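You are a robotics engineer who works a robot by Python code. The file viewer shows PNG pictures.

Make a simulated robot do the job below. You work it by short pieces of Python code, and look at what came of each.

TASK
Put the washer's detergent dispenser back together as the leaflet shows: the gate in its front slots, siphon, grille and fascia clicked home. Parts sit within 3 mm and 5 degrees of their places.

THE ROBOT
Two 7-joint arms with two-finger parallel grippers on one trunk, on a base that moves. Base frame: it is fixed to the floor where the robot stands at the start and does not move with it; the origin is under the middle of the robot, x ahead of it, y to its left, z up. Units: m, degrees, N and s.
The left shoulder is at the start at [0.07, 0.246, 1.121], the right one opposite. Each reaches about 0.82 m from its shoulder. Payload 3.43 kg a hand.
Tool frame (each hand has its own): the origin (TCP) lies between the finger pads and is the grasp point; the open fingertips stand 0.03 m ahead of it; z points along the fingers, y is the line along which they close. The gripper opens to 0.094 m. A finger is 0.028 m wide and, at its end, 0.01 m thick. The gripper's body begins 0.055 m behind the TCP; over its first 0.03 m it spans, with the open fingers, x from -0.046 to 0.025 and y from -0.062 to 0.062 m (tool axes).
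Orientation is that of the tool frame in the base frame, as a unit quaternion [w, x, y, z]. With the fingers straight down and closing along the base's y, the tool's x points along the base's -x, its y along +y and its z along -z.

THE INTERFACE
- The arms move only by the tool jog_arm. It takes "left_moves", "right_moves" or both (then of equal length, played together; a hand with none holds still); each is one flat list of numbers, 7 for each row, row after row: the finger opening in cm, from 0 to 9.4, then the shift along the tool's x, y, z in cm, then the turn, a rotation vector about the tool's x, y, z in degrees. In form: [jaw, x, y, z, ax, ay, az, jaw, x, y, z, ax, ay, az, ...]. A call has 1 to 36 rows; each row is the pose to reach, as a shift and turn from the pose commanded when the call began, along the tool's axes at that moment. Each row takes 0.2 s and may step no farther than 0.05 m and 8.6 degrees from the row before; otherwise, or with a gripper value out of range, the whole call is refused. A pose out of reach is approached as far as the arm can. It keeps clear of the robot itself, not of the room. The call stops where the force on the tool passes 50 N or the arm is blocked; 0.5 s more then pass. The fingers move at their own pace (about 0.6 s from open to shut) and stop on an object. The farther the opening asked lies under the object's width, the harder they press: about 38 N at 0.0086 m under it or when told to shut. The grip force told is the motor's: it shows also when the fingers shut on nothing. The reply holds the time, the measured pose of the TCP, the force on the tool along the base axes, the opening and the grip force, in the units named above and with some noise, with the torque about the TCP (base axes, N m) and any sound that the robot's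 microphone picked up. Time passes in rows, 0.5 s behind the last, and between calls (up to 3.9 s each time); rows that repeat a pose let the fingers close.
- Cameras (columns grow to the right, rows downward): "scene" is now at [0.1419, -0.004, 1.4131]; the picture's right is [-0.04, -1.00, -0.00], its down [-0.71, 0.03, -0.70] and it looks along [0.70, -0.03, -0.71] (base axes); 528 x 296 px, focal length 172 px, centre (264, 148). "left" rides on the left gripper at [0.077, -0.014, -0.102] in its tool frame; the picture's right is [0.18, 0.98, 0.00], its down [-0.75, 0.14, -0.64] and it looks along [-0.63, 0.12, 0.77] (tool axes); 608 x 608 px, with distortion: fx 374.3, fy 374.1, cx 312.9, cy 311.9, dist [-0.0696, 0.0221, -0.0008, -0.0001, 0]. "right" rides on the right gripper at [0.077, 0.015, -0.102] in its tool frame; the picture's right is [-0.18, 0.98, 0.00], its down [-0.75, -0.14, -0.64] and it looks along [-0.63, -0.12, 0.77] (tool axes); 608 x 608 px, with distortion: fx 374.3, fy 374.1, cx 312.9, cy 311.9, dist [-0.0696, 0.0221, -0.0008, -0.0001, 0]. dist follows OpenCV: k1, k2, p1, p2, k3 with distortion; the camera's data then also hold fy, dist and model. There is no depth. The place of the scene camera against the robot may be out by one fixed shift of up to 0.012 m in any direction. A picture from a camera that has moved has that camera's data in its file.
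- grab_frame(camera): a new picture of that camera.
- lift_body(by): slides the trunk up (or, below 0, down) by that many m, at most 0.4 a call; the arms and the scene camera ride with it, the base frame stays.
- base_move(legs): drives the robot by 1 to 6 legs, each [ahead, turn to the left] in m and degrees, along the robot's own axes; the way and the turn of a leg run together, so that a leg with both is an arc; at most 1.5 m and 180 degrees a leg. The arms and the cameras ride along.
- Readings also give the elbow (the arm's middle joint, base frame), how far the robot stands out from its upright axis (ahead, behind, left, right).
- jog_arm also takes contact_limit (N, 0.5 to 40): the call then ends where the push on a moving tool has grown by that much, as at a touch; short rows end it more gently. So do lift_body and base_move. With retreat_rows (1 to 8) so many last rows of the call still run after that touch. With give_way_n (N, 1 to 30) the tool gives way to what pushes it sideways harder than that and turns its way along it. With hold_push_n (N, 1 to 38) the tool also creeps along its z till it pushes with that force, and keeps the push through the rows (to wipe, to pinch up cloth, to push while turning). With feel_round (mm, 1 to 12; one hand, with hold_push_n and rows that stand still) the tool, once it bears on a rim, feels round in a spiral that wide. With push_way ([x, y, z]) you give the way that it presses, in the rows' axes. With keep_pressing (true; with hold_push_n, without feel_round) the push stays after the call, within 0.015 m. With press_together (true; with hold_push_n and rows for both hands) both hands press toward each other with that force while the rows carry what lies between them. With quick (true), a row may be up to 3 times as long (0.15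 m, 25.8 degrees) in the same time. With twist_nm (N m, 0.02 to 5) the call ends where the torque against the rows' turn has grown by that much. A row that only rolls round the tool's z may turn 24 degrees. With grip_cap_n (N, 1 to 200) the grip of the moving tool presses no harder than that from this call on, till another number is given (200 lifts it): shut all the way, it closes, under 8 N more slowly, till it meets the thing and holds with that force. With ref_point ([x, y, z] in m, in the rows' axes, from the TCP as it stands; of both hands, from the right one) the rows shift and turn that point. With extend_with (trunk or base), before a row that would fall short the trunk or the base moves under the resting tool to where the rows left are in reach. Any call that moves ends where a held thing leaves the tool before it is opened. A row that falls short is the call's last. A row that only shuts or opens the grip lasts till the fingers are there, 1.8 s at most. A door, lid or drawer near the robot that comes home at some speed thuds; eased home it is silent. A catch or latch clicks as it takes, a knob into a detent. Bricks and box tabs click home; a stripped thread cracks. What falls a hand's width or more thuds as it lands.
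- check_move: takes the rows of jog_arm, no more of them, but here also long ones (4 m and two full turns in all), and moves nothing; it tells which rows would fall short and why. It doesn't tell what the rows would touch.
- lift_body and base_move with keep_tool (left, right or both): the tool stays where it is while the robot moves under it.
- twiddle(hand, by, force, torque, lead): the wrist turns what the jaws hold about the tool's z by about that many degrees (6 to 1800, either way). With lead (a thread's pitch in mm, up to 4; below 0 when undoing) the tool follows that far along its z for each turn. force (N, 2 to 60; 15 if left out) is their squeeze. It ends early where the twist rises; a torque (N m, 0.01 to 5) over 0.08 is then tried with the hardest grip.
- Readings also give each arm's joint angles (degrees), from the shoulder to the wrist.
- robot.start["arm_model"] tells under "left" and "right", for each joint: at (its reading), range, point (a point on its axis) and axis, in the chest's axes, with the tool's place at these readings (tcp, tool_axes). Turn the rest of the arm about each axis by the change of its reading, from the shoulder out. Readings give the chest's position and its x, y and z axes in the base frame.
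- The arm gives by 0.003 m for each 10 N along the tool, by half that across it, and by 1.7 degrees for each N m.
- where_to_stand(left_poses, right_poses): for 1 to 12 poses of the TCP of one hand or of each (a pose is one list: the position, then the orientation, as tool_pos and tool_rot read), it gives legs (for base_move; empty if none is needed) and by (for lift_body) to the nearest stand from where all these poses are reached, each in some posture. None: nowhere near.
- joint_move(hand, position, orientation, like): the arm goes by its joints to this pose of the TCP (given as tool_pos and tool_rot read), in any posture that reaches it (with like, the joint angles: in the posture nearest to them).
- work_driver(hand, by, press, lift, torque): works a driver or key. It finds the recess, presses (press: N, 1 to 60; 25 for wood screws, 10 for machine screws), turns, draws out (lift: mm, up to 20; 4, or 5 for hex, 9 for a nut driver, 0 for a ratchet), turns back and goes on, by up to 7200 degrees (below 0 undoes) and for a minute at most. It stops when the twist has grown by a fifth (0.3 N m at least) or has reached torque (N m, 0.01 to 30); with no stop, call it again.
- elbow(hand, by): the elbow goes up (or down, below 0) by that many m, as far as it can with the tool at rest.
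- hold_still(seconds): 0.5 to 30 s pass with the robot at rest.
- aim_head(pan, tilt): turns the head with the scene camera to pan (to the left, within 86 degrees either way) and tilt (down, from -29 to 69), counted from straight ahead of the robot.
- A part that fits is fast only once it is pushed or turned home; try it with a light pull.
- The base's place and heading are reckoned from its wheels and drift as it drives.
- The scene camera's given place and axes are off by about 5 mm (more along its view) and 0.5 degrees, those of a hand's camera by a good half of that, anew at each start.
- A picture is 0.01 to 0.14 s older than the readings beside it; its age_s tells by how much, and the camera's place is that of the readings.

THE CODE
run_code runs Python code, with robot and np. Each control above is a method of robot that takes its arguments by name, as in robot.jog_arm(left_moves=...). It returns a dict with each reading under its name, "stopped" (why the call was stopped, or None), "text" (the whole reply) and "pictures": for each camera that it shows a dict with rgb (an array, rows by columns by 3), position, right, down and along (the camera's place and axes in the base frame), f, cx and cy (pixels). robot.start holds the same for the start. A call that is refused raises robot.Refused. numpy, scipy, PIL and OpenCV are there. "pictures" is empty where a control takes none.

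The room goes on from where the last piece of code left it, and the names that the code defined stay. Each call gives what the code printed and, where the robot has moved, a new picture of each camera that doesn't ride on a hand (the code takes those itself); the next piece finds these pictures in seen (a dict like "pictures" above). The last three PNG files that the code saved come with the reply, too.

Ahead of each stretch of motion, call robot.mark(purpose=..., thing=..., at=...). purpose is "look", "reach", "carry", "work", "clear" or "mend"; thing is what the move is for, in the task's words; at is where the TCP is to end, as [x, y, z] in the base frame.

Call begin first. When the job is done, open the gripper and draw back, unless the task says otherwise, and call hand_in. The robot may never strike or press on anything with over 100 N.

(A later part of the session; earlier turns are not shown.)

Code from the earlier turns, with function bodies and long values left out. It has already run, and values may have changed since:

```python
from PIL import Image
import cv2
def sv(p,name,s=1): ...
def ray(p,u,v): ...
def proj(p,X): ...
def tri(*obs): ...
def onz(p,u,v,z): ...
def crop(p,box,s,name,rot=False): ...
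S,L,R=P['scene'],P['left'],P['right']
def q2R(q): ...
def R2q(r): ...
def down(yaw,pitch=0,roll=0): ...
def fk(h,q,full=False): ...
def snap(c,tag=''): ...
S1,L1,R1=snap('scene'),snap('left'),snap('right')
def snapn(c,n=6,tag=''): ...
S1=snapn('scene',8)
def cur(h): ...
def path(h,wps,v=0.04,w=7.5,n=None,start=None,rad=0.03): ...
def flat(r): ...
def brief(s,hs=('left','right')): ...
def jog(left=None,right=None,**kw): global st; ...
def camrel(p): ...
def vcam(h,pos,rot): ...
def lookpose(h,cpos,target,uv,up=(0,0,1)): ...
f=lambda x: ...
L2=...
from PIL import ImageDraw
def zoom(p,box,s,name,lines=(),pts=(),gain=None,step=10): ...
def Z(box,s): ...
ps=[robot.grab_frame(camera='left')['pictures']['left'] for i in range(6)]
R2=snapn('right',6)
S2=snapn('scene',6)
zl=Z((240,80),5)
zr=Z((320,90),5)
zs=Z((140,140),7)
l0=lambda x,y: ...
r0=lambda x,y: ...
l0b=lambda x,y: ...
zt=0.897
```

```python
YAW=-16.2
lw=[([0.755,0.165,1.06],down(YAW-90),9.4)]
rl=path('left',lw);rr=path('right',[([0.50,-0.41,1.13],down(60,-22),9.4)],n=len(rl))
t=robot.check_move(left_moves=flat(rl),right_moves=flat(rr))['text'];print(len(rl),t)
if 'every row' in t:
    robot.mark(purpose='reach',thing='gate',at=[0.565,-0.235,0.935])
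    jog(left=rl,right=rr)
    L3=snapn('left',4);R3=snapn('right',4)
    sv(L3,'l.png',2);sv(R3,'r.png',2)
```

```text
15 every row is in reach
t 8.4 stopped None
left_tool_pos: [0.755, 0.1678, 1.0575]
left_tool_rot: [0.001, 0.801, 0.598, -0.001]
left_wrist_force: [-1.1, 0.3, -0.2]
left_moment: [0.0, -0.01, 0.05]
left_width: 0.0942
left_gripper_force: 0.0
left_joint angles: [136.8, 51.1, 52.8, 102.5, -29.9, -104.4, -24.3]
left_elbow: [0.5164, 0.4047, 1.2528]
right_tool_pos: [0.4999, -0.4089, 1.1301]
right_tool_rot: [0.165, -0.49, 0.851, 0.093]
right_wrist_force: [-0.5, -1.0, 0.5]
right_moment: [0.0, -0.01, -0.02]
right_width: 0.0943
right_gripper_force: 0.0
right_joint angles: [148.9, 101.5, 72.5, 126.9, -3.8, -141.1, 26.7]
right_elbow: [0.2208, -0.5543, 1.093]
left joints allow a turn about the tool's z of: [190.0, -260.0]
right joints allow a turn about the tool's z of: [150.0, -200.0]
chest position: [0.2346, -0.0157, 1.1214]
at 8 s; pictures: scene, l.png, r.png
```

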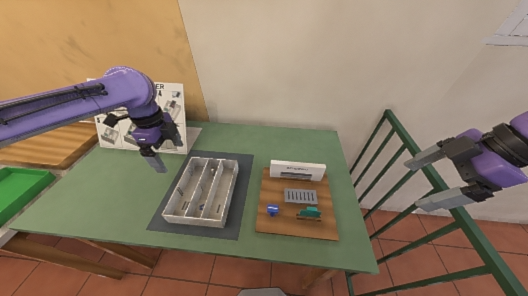

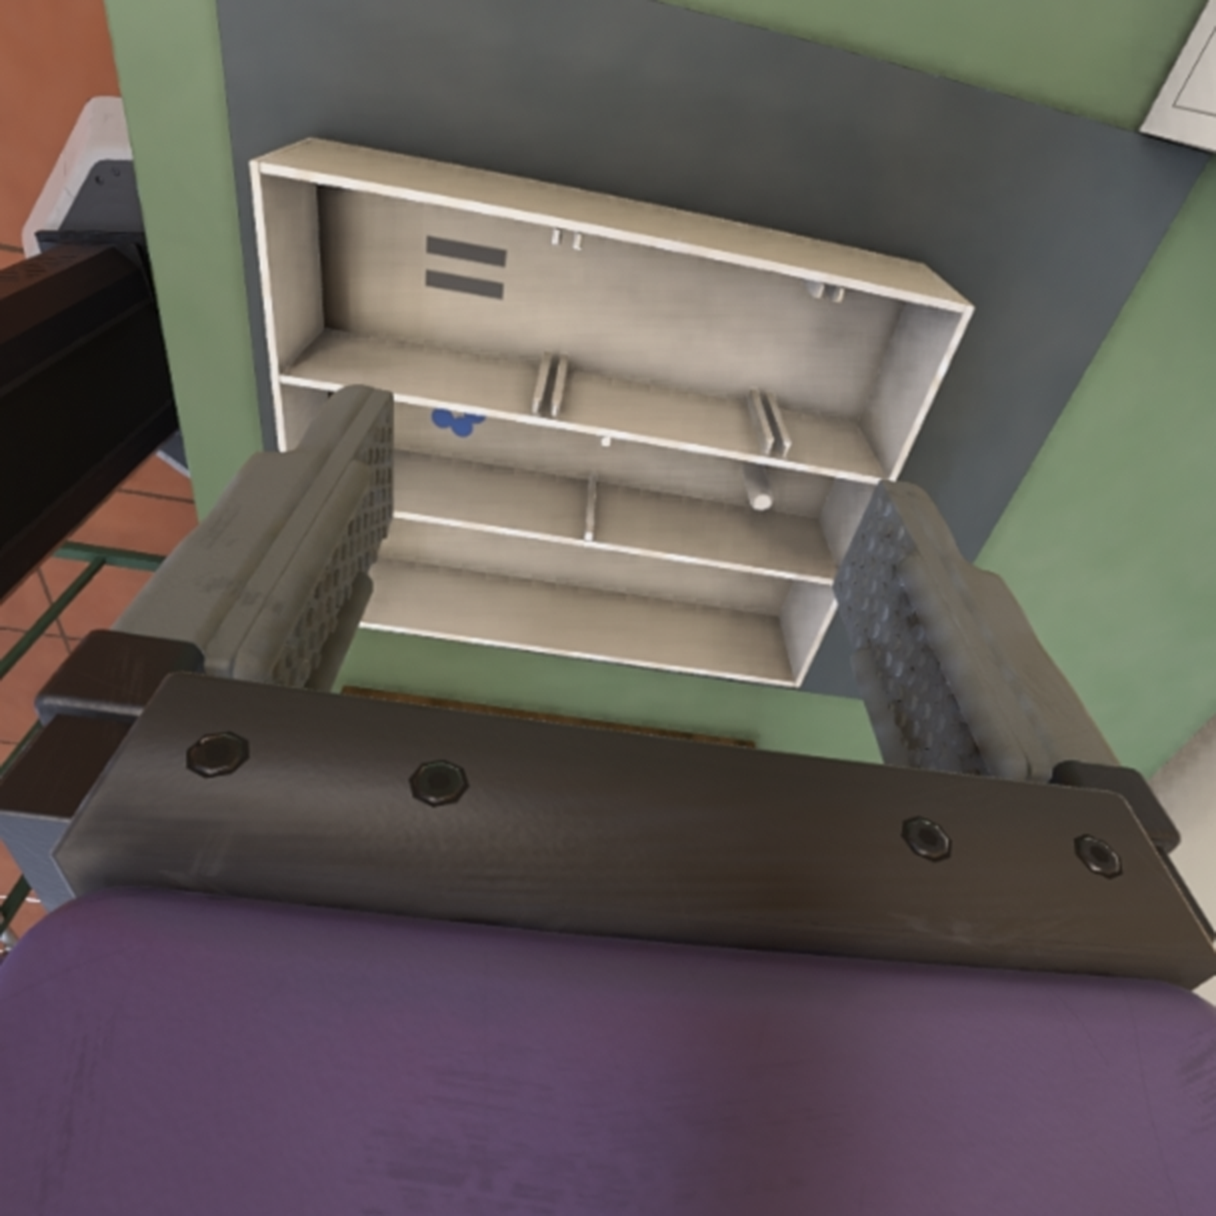

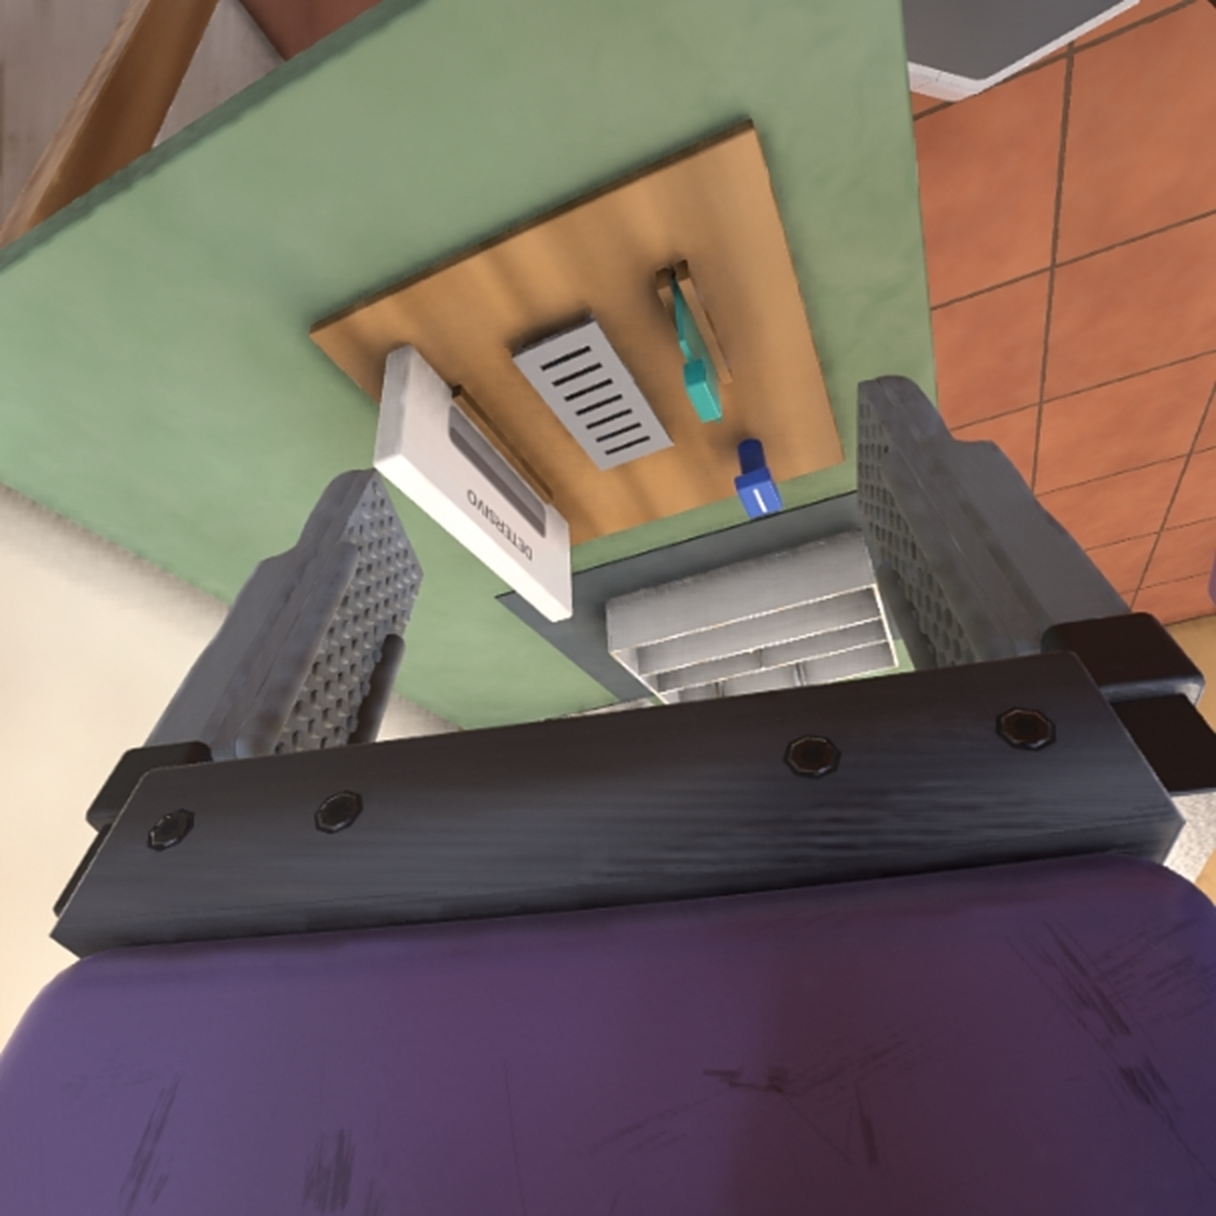

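```python
zoom(L3,(110,55,500,355),4,'l.png');zoom(R3,(145,50,460,365),4,'r.png');zoom(R3,(245,120,405,270),9,'s.png')
```

```text
at 8 s; pictures: l.png, r.png, s.png
```

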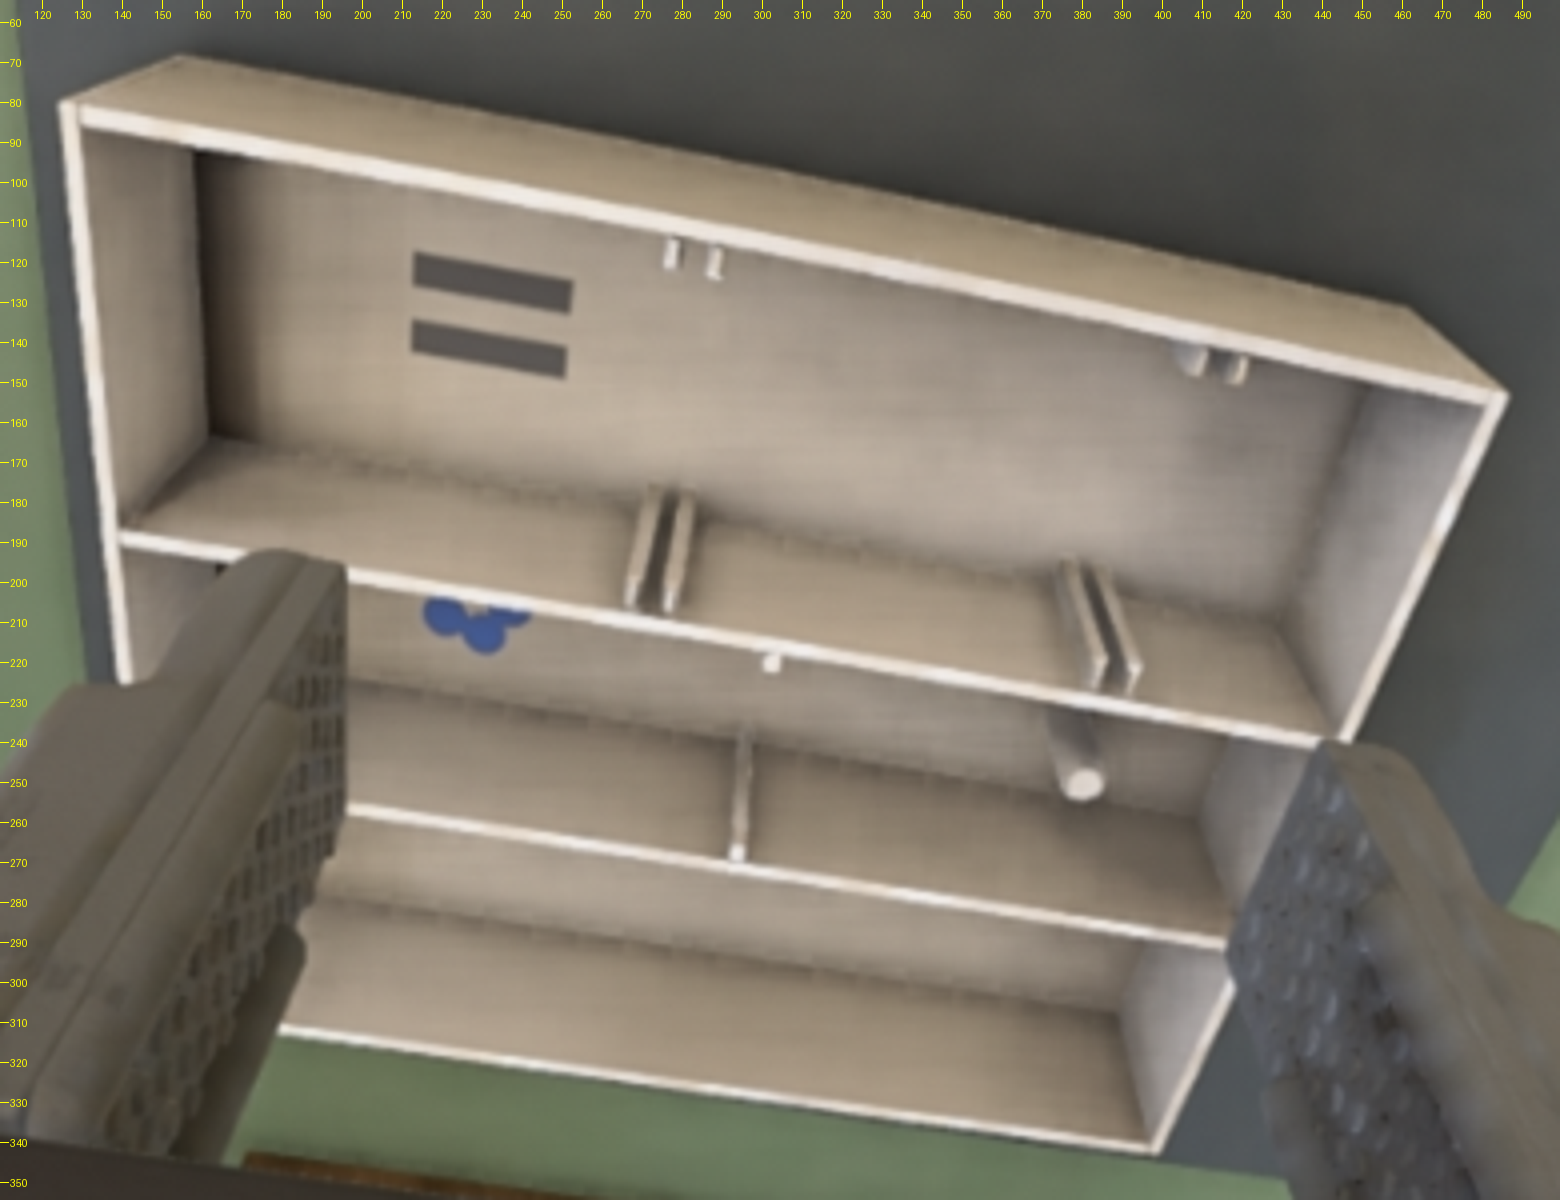

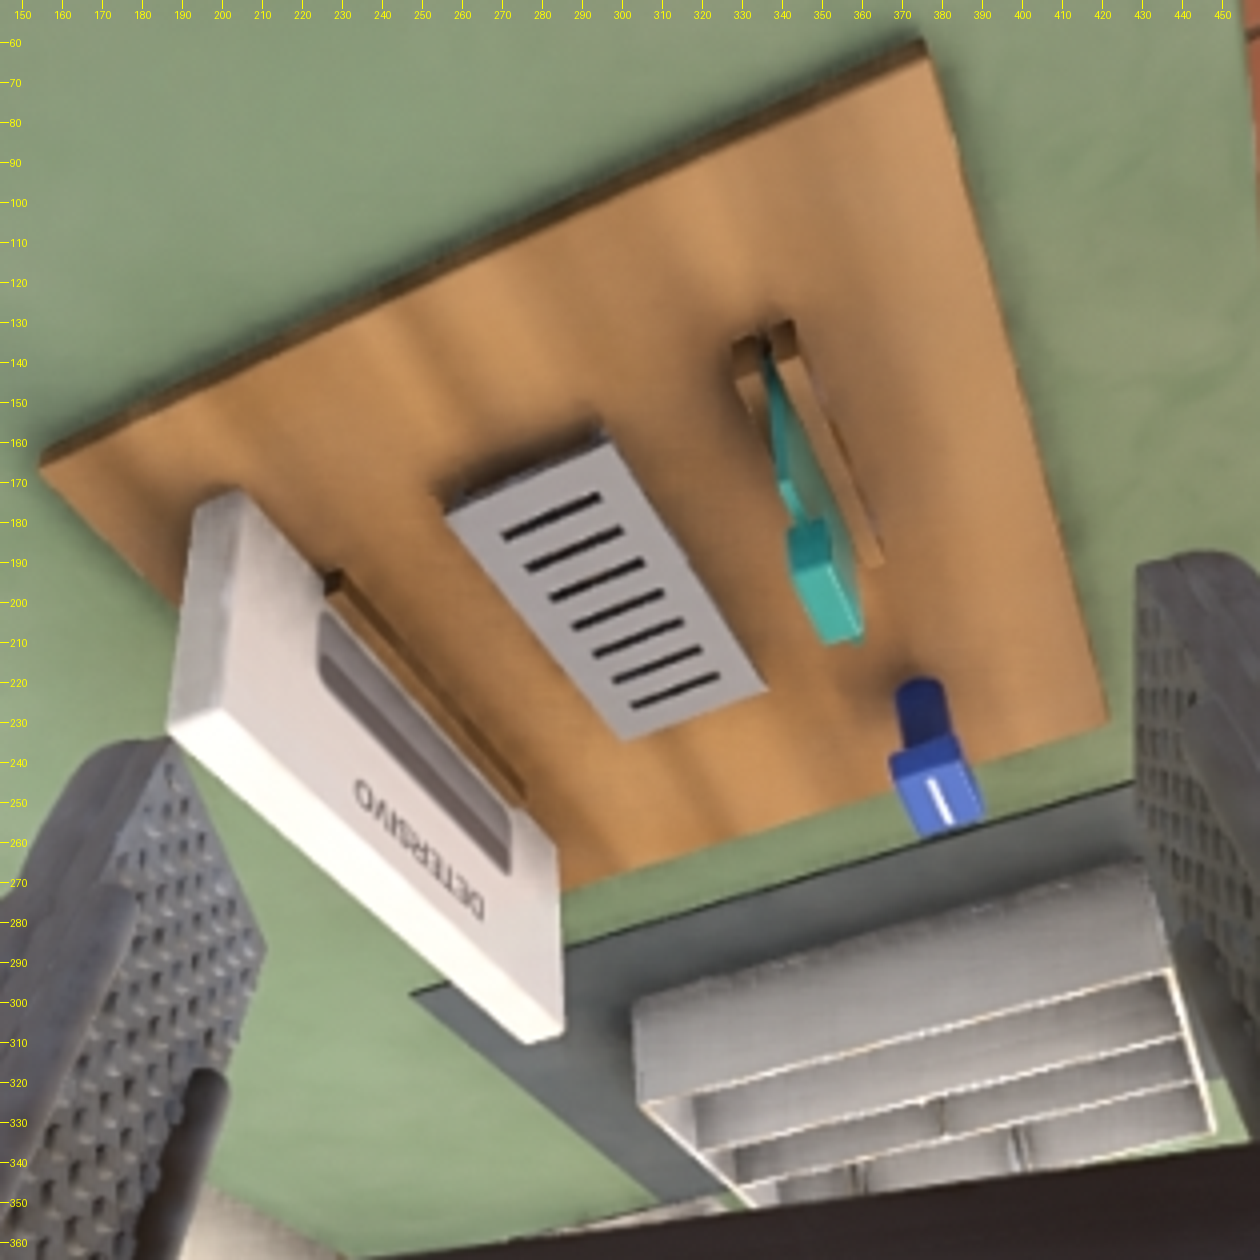

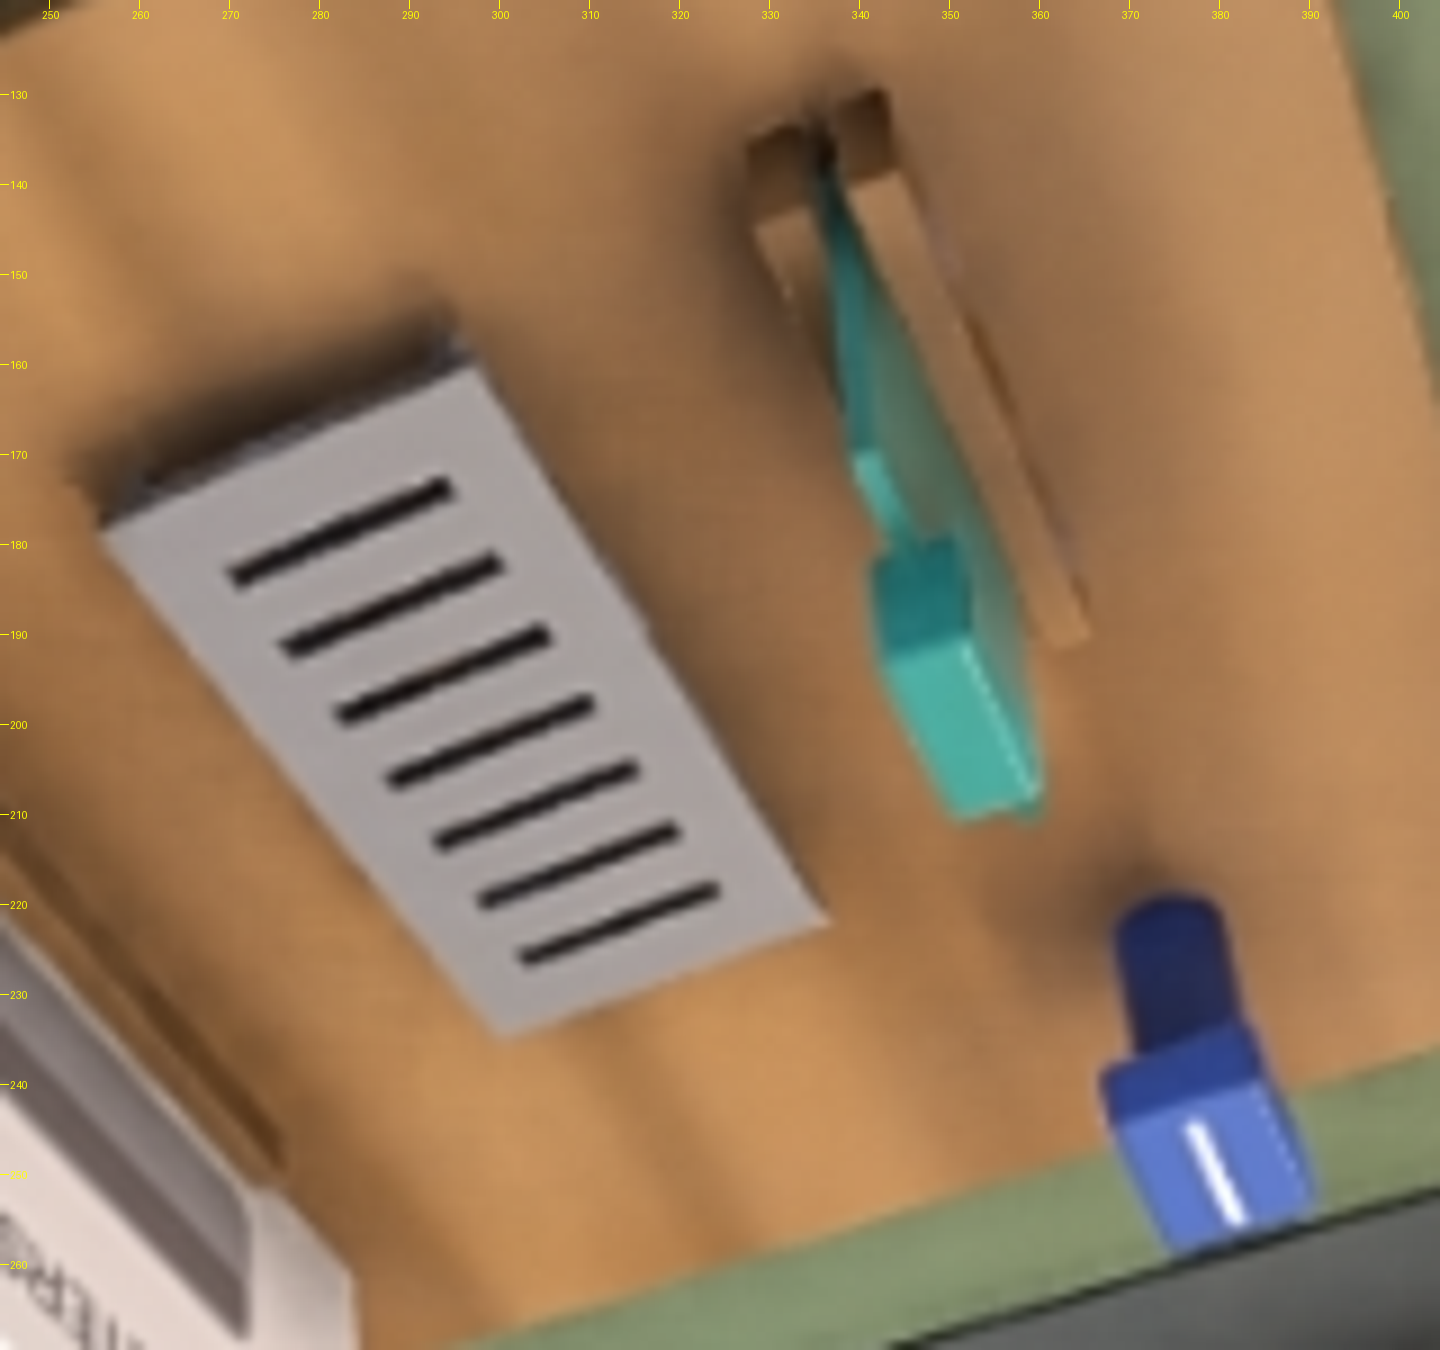

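```python
from scipy.ndimage import map_coordinates
PAR={};PRI={}
def par(n,v,s=None):
    if n not in PAR:
        PAR[n]=np.atleast_1d(np.array(v,float))
        PRI[n]=(PAR[n].copy(),np.broadcast_to(np.array(s if s is not None else 0.1,float),PAR[n].shape).copy())
for c in ['left','right']: par('c'+c,[0]*6,[.003]*3+[.006]*3)
par('cscene',[0]*6,[.01]*3+[.01]*3);par('base0',[0]*3,[.004,.004,.008])
IM={}
def addim(n,p,cam=None,start=False,s=(.0004,.0012)):
    p=dict(p);p['cam']=cam or p['cam'];p['start']=start
    A=np.array([p['right'],p['down'],p['along']]);U,_,V=np.linalg.svd(A);p['A']=U@V;IM[n]=p;par('i'+n,[0]*6,[s[0]]*3+[s[1]]*3)
def rv(w):
    return cv2.Rodrigues(np.array(w,float))[0]
def cam(n,Q=None):
    Q=Q or PAR;p=dict(IM[n]);c=Q['c'+p['cam']]+Q['i'+n];A=p['A']
    pos=p['position']+c[:3]@A;A=rv(c[3:]).T@A
    if p['start']:
        b=Q['base0'];Rz=rv([0,0,b[2]]);pos=Rz@pos+[b[0],b[1],0];A=A@Rz.T
    p['position']=pos;p['right'],p['down'],p['along']=A;return p
def fr(q,a,b,c=0):
    cs,sn=np.cos(q[3]),np.sin(q[3]);return np.array([q[0]+a*cs-b*sn,q[1]+a*sn+b*cs,q[2]+c])
OBS=[];LOBS={}
def ob(im,f,uv,s=0.5,name=''): OBS.append((im,f,np.array(uv,float),s,name))
def free(name,*obs,s=0.5):
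    if name not in PAR: par(name,tri(*[(cam(i),*uv) for i,uv in obs])[0])
    for i,uv in obs: ob(i,lambda Q,name=name:Q[name],uv,s,name)
def und(p,uv):
    uv=np.array(uv,float).reshape(-1,1,2)
    if 'dist' in p:
        K=np.array([[p['f'],0,p['cx']],[0,p['fy'],p['cy']],[0,0,1]]);x=cv2.undistortPointsIter(uv,K,np.array(p['dist']),None,None,(3,50,1e-9))[:,0]
    else: x=(uv[:,0]-[p['cx'],p['cy']])/p['f']
    return np.c_[x,np.ones(len(x))]
EXTRA=[]
def resid(Q,det=False):
    C={n:cam(n,Q) for n in IM};out=[];D=[]
    for im,f,uv,s,name in OBS:
        r=proj(C[im],f(Q))[0]-uv;out.append(r/s);D.append((im,name,r))
    for (im,name),(f,x,s) in LOBS.items():
        p=C[im];A,B=f(Q);n=np.array([p['right'],p['down'],p['along']])@np.cross(A-p['position'],B-p['position'])
        r=x@n/np.hypot(n[0],n[1])*p['f'];out.append(r/s);D.append((im,name,np.array([r.mean(),r.std()])))
    for f in EXTRA: out.append(np.atleast_1d(f(Q)))
    for n in Q: out.append((Q[n]-PRI[n][0])/PRI[n][1])
    return D if det else np.concatenate(out)
SD={}
def solve(only=None,thr=0.9):
    ks=only or list(PAR);ix=np.cumsum([0]+[len(PAR[k]) for k in ks])
    un=lambda x:{**PAR,**{k:x[ix[i]:ix[i+1]] for i,k in enumerate(ks)}}
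    x=np.concatenate([PAR[k] for k in ks])
    for it in range(4):
        r=resid(un(x));J=np.array([(resid(un(x+1e-6*e))-r)/1e-6 for e in np.eye(len(x))]).T
        w=1/np.sqrt(np.maximum(1,abs(r)/2)) if it else np.ones(len(r));Jw=J*w[:,None]
        dx=np.linalg.lstsq(Jw,-r*w,rcond=None)[0];x=x+dx
        if it and abs(dx).max()<5e-5: break
    PAR.update(un(x));sd=np.sqrt(np.diag(np.linalg.inv(Jw.T@Jw)));SD.update({k:sd[ix[i]:ix[i+1]] for i,k in enumerate(ks)})
    print('rms',np.sqrt(np.mean(resid(PAR)**2)).round(3))
    for im,n,r in resid(PAR,True):
        if abs(r).max()>thr: print('  res',im,n,r.round(2))
def show(*ks):
    for k in ks: print(k,PAR[k].round(4),'+-',SD.get(k,np.zeros(1)).round(4))
np.set_printoptions(suppress=True,linewidth=160)
addim('L0',L,'left',True);addim('R0',R,'right',True);addim('L1',L1,s=(.001,.002));addim('L3',L3);addim('R2',R2);addim('R3',R3);addim('S2',S2)
y0=np.radians(-16.2)
par('D',[0.620,0.133,0.90,y0]);par('Dd',[0.233,0.0915,-0.0285,0.0225])
def dl(k):
    def f(Q):
        Ln,W,d1,d2=Q['Dd'];q=Q['D']
        if k=='front': return fr(q,0,-W),fr(q,0,W)
        if k=='back': return fr(q,Ln,-W),fr(q,Ln,W)
        b={'rw':-W,'lw':W,'d1':d1,'d2':d2}[k];return fr(q,0,b),fr(q,Ln,b)
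    return f
z3=Z((110,55),4);zq=Z((145,50),4);z9=Z((245,120),9)
for im,k,e,uv in [('L1','rw',1,zl(94,666)),('L1','d1',1,zl(409,763)),('L1','d2',1,zl(648,834)),('L0','lw',0,l0(115,533)),('L0','rw',0,l0(1072,942)),('L0','d2',0,l0(450,672)),('L0','d1',0,l0(715,787)),
  ('L3','lw',0,z3(70,112)),('L3','lw',1,z3(1496,400)),('L3','d2',0,z3(110,536)),('L3','rw',1,z3(1155,1150)),('R3','rw',0,zq(1169,970)),('R3','rw',1,zq(644,1106)),('R3','lw',0,zq(1214,1131))]:
    ob(im,lambda Q,k=k,e=e:dl(k)(Q)[e],uv,0.7,k+str(e))
free('post',('L1',zl(608,577)),('L3',z3(1084,784)))
free('ribR',('L1',zl(665,175)),('L0',l0(946,305)),('L3',z3(737,852)))
free('ribL',('L1',zl(904,269)),('L0',l0(743,231)),('L3',z3(772,662)))
# II marks (centres)
c4=lambda z,*a:np.mean([z(*x) for x in a],0)
free('IIa',('L3',c4(z3,(414,251),(574,282),(571,315),(413,284))),('L0',c4(l0,(430,471),(455,479),(389,583),(364,574))))
free('IIb',('L3',c4(z3,(412,319),(568,348),(565,380),(411,351))),('L0',c4(l0,(483,491),(509,499),(443,606),(417,597))))
par('G',[0.636,-0.232,0.862,y0]);par('Gd',[0.026,0.056,0.0165,0.0138])
for im,z,pts in [('R3',z9,{(-1,-1):(474,363),(1,-1):(100,532),(1,1):(500,1040),(-1,1):(831,920)}),('R2',zr,{(-1,-1):(237,396),(1,-1):(234,641),(-1,1):(808,365)}),('R0',r0,{(-1,1):(486,203),(-1,-1):(1058,231)}),('L0',l0b,{(-1,1):(672,848),(1,1):(680,609)})]:
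    for (a,b),uv in pts.items(): ob(im,lambda Q,a=a,b=b:fr(Q['G'],a*Q['Gd'][0],b*Q['Gd'][1]),z(*uv),0.5,'G%d%d'%(a,b))
par('B',[0.65,-0.215,0.845,y0]);par('Bd',[0.135,0.13])
for im,(a,b),uv in [('R3',(-1,-1),zq(929,54)),('R3',(1,-1),zq(39,468)),('R3',(-1,1),zq(1109,721)),('L1',(1,1),(321/2-.5,353/2-.5)),('L0',(-1,1),l0b(36,1158)),('R0',(-1,-1),r0(1293,766))]:
    ob(im,lambda Q,a=a,b=b:fr(Q['B'],a*Q['Bd'][0],b*Q['Bd'][1]),uv,0.8,'B%d%d'%(a,b))
par('T',[0.5635,-0.235,0.903,y0]);par('Td',[0.032,0.0145,0.006,0.013])
for im,b,uv in [('R2',-1,zr(289,208)),('R2',1,zr(670,198)),('R0',-1,r0(1003,270)),('R0',1,r0(633,245)),('R3',-1,z9(863,455))]:
    ob(im,lambda Q,b=b:fr(Q['T'],0,b*Q['Td'][0]),uv,0.5,'Tp%d'%b)
for im,a,b,uv in [('R2',-1,-1,zr(413,198)),('R2',-1,1,zr(590,192)),('R2',1,1,zr(581,262)),('R2',1,-1,zr(408,266)),('R0',-1,-1,r0(893,228)),('R0',-1,1,r0(720,216)),('R3',-1,-1,z9(964,637)),('R3',1,-1,z9(881,668)),('R3',1,1,z9(954,824))]:
    ob(im,lambda Q,a=a,b=b:fr(Q['T'],a*Q['Td'][2],b*Q['Td'][1],Q['Td'][3]),uv,0.8,'Tt%d%d'%(a,b))
par('Si',[0.598,-0.118,0.895,y0]);par('Sd',[0.013])
for im,b,uv in [('R2',-1,zr(1090,177)),('R2',1,zr(1250,174)),('R3',-1,z9(1193,1123)),('R3',1,z9(1240,1225)),('L0',1,l0b(437,838)),('L0',-1,l0b(624,913))]:
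    ob(im,lambda Q,b=b:fr(Q['Si'],0,b*Q['Sd'][0]),uv,0.5,'S%d'%b)
par('F',[0.73,-0.235,0.92,y0]);par('Fd',[0.009,0.098,0.07])
for im,a,b,c,uv in [('R3',-1,-1,0,zq(221,708)),('R3',1,-1,0,zq(166,727)),('R3',-1,1,0,zq(566,1031)),('R3',1,1,0,zq(526,1046)),('R3',-1,-1,1,zq(243,487)),('R3',1,-1,1,zq(195,506)),('R3',-1,1,1,zq(556,843)),('R2',-1,-1,0,zr(128,1024)),('R2',1,-1,0,zr(127,1092)),('R2',-1,-1,1,zr(107,817)),('L1',-1,1,0,(185/2-.5,294/2-.5)),('L1',1,1,0,(183/2-.5,336/2-.5)),('L1',-1,1,1,(264/2-.5,243/2-.5))]:
    ob(im,lambda Q,a=a,b=b,c=c:fr(Q['F'],a*Q['Fd'][0],b*Q['Fd'][1],-c*Q['Fd'][2]),uv,0.8,'F%d%d%d'%(a,b,c))
import time;t0=time.time();solve();print(time.time()-t0)
show('cleft','cright','base0','D','Dd','G','Gd','B','Bd','T','Td','Si','F','Fd','post','ribR','ribL','IIa','IIb')
```

```text
rms 0.4
  res L0 G-11 [-0.91  0.24]
  res R3 Tt11 [1.03 0.45]
  res R3 F-111 [0.4  1.02]
0.7168505191802979
cleft [-0.0008  0.0013  0.0011  0.0028  0.0014 -0.0046] +- [0.0014 0.0017 0.0019 0.003  0.0035 0.0028]
cright [ 0.002   0.0008  0.0014 -0.0081  0.0009  0.0034] +- [0.0014 0.0019 0.0017 0.0026 0.0027 0.0027]
base0 [-0.0033 -0.0001  0.0001] +- [0.0009 0.0018 0.0027]
D [ 0.6178  0.1324  0.8968 -0.2801] +- [0.0008 0.0008 0.0022 0.0032]
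Dd [ 0.2358  0.0914 -0.0283  0.0226] +- [0.0008 0.0004 0.0006 0.0005]
G [ 0.6435 -0.231   0.8612 -0.2604] +- [0.0007 0.0008 0.0021 0.0042]
Gd [0.0267 0.0566 0.0165 0.0138] +- [0.0002 0.0003 0.1    0.1   ]
B [ 0.6463 -0.2141  0.8468 -0.2941] +- [0.0009 0.0008 0.0022 0.0033]
Bd [0.1278 0.1287] +- [0.0006 0.0006]
T [ 0.5704 -0.2332  0.8982 -0.2879] +- [0.0007 0.0008 0.0021 0.0072]
Td [0.0324 0.0144 0.0053 0.0141] +- [0.0003 0.0003 0.0003 0.0006]
Si [ 0.6025 -0.1183  0.8958 -0.29  ] +- [0.0007 0.0008 0.002  0.0144]
F [ 0.7317 -0.2402  0.9317 -0.2972] +- [0.0009 0.0008 0.0021 0.0044]
Fd [0.0085 0.0987 0.0822] +- [0.0003 0.0005 0.0009]
post [0.8022 0.0763 0.883 ] +- [0.0008 0.0008 0.0024]
ribR [0.7286 0.0748 0.8964] +- [0.0007 0.0007 0.0023]
ribL [0.7406 0.117  0.8968] +- [0.0007 0.0008 0.0023]
IIa [0.6914 0.1778 0.8451] +- [0.0009 0.0009 0.0024]
IIb [0.6879 0.1655 0.8452] +- [0.0009 0.0008 0.0024]
at 8 s; pictures: none, as the robot has not moved
```

```python
T=PAR['T'];gy=np.degrees(T[3])
rl=path('left',[([T[0],T[1],0.975],down(gy-90),4.0)])
t=robot.check_move(left_moves=flat(rl))['text'];print(len(rl),t)
if 'every row' in t:
    robot.mark(purpose='reach',thing='gate',at=[T[0],T[1],0.924])
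    jog(left=rl)
    L4=snapn('left',4);R4=snapn('right',4);addim('L4',L4);addim('R4',R4)
    sv(L4,'l.png',2);zoom(R4,(245,120,505,360),6,'r.png')
```

```text
13 every row is in reach
t 11.6 stopped None
left_tool_pos: [0.5742, -0.2343, 0.9738]
left_tool_rot: [-0.003, 0.8, 0.601, -0.001]
left_wrist_force: [0.6, 0.4, 0.4]
left_moment: [0.02, 0.04, 0.0]
left_width: 0.0422
left_gripper_force: 0.1
left_joint angles: [124.2, -15.0, 68.2, 81.4, -25.9, -82.1, 7.4]
left_elbow: [0.5509, 0.085, 1.2663]
left joints allow a turn about the tool's z of: [230.0, -20.0]
chest position: [0.2346, -0.0159, 1.1211]
at 12 s; pictures: scene, l.png, r.png
```

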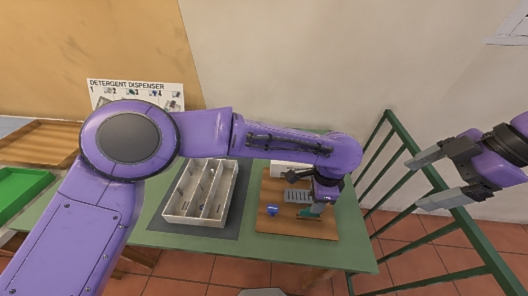

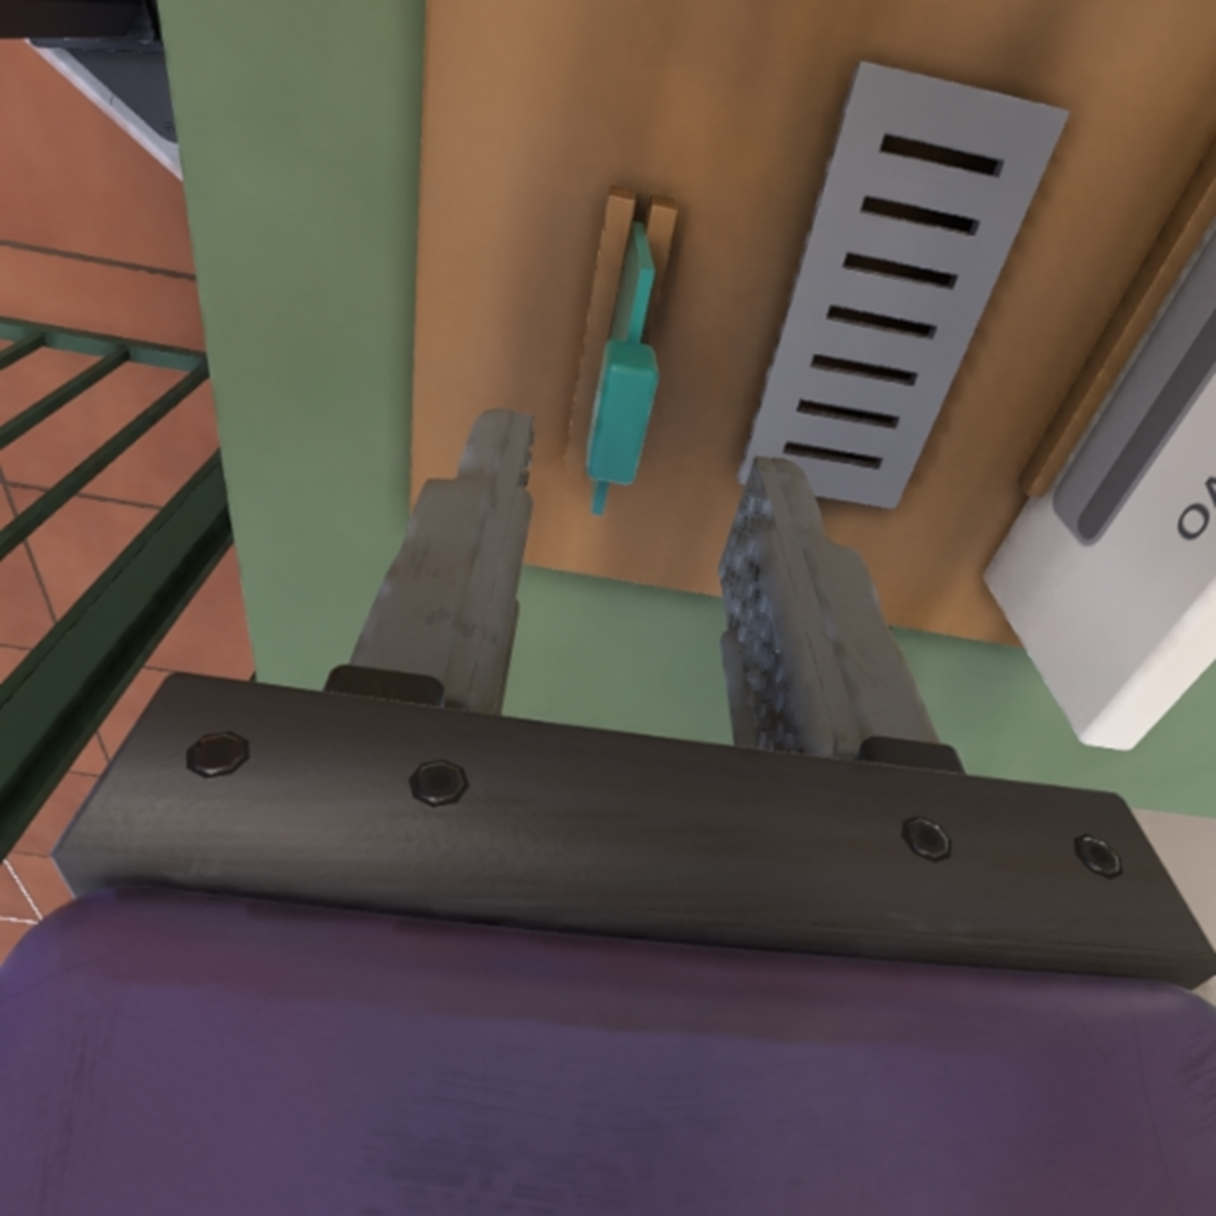

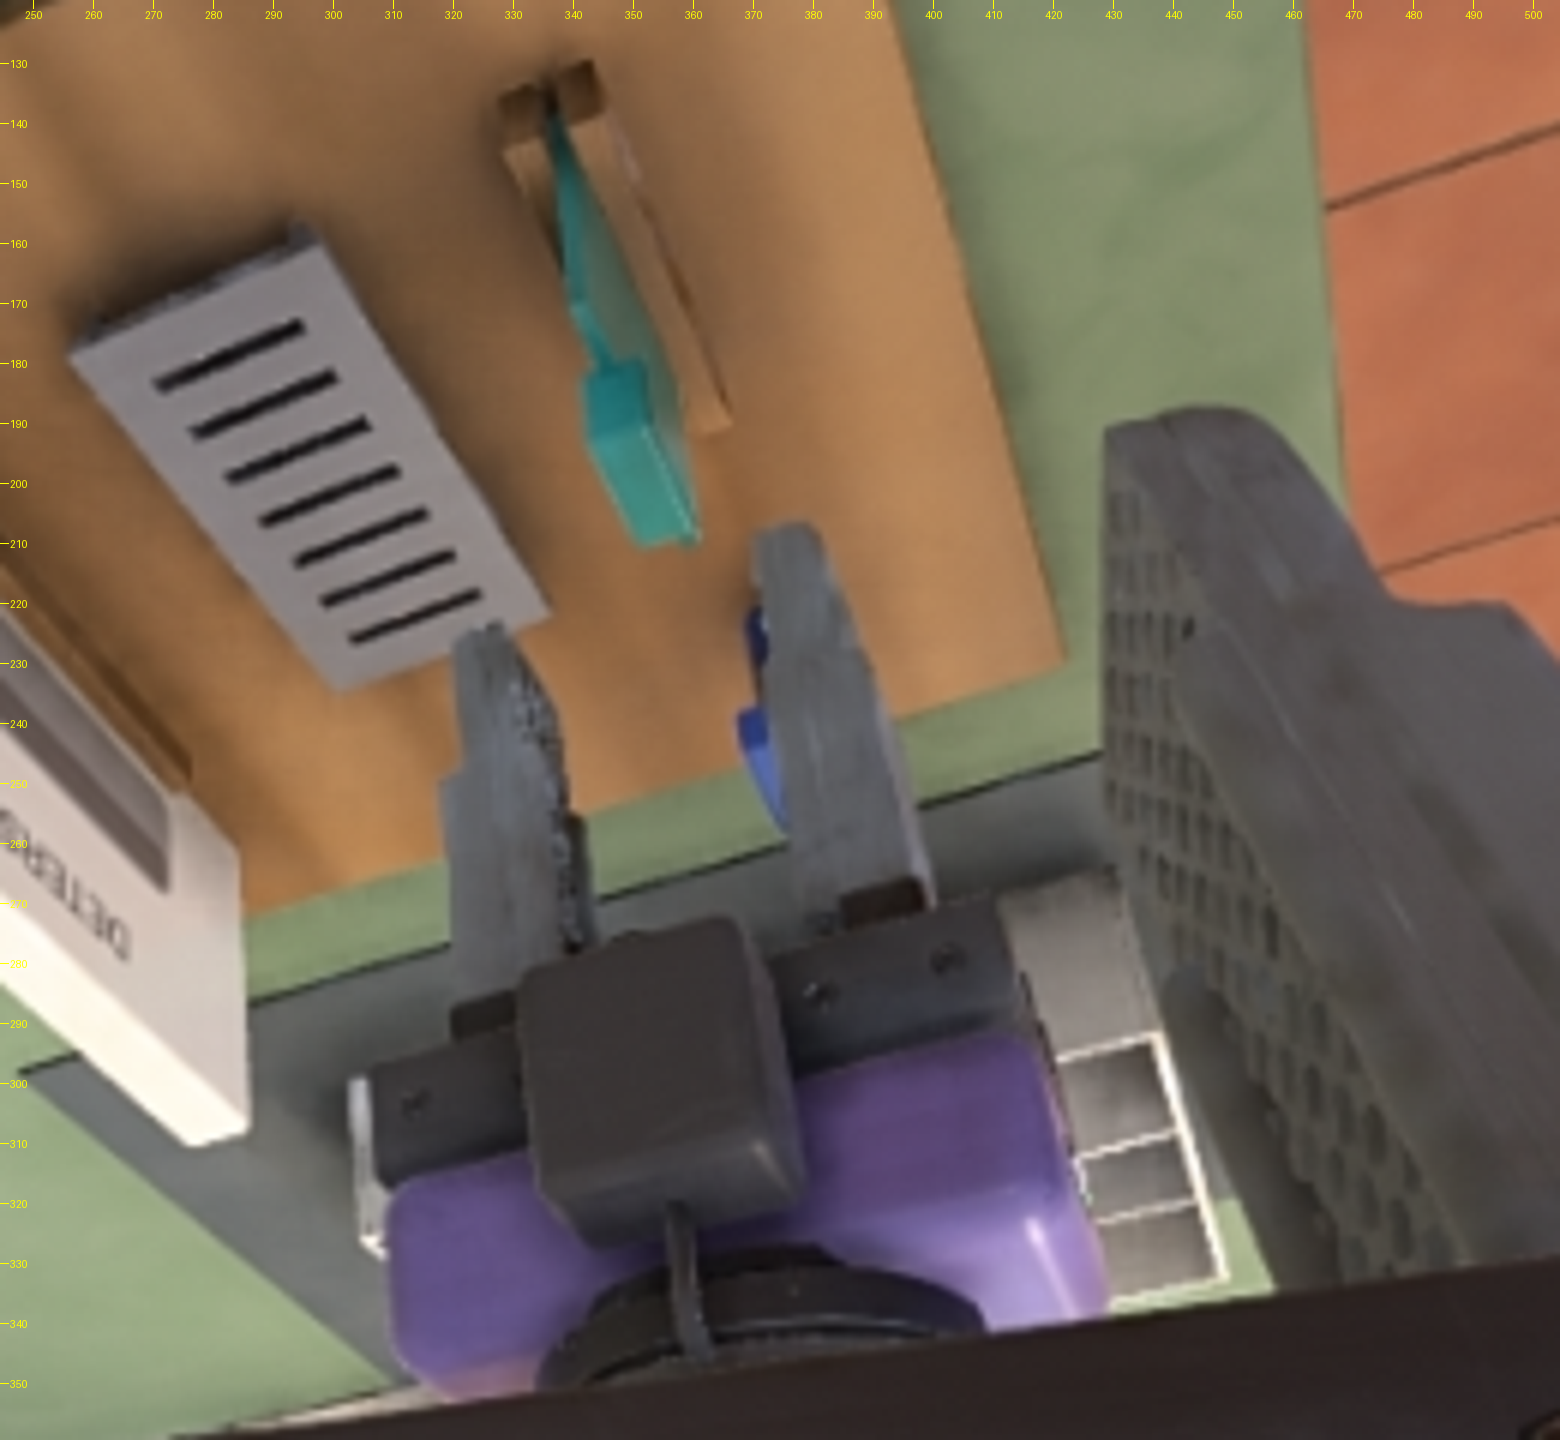

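```python
def boxl(q,a,b,c0,c1,col='red',a0=0,b0=0):
    cs=[(-1,-1),(1,-1),(1,1),(-1,1)];o=[]
    for i in range(4):
        (s,t),(u,v)=cs[i],cs[(i+1)%4]
        for c in {c0,c1}: o.append((fr(q,a0+s*a,b0+t*b,c),fr(q,a0+u*a,b0+v*b,c),col))
        if c0!=c1: o.append((fr(q,a0+s*a,b0+t*b,c0),fr(q,a0+s*a,b0+t*b,c1),col))
    return o
zoom(cam('L4'),(200,80,420,310),6,'l.png',pts=[fr(T,0,b*PAR['Td'][0]) for b in(-1,1)])
zoom(cam('L4'),(355,20,608,390),4,'r.png',pts=[fr(PAR['G'],a*PAR['Gd'][0],b*PAR['Gd'][1]) for b in(-1,1) for a in (-1,1)])
zoom(cam('L1'),(120,175,510,330),4,'s.png')
```

```text
at 12 s; pictures: l.png, r.png, s.png
```

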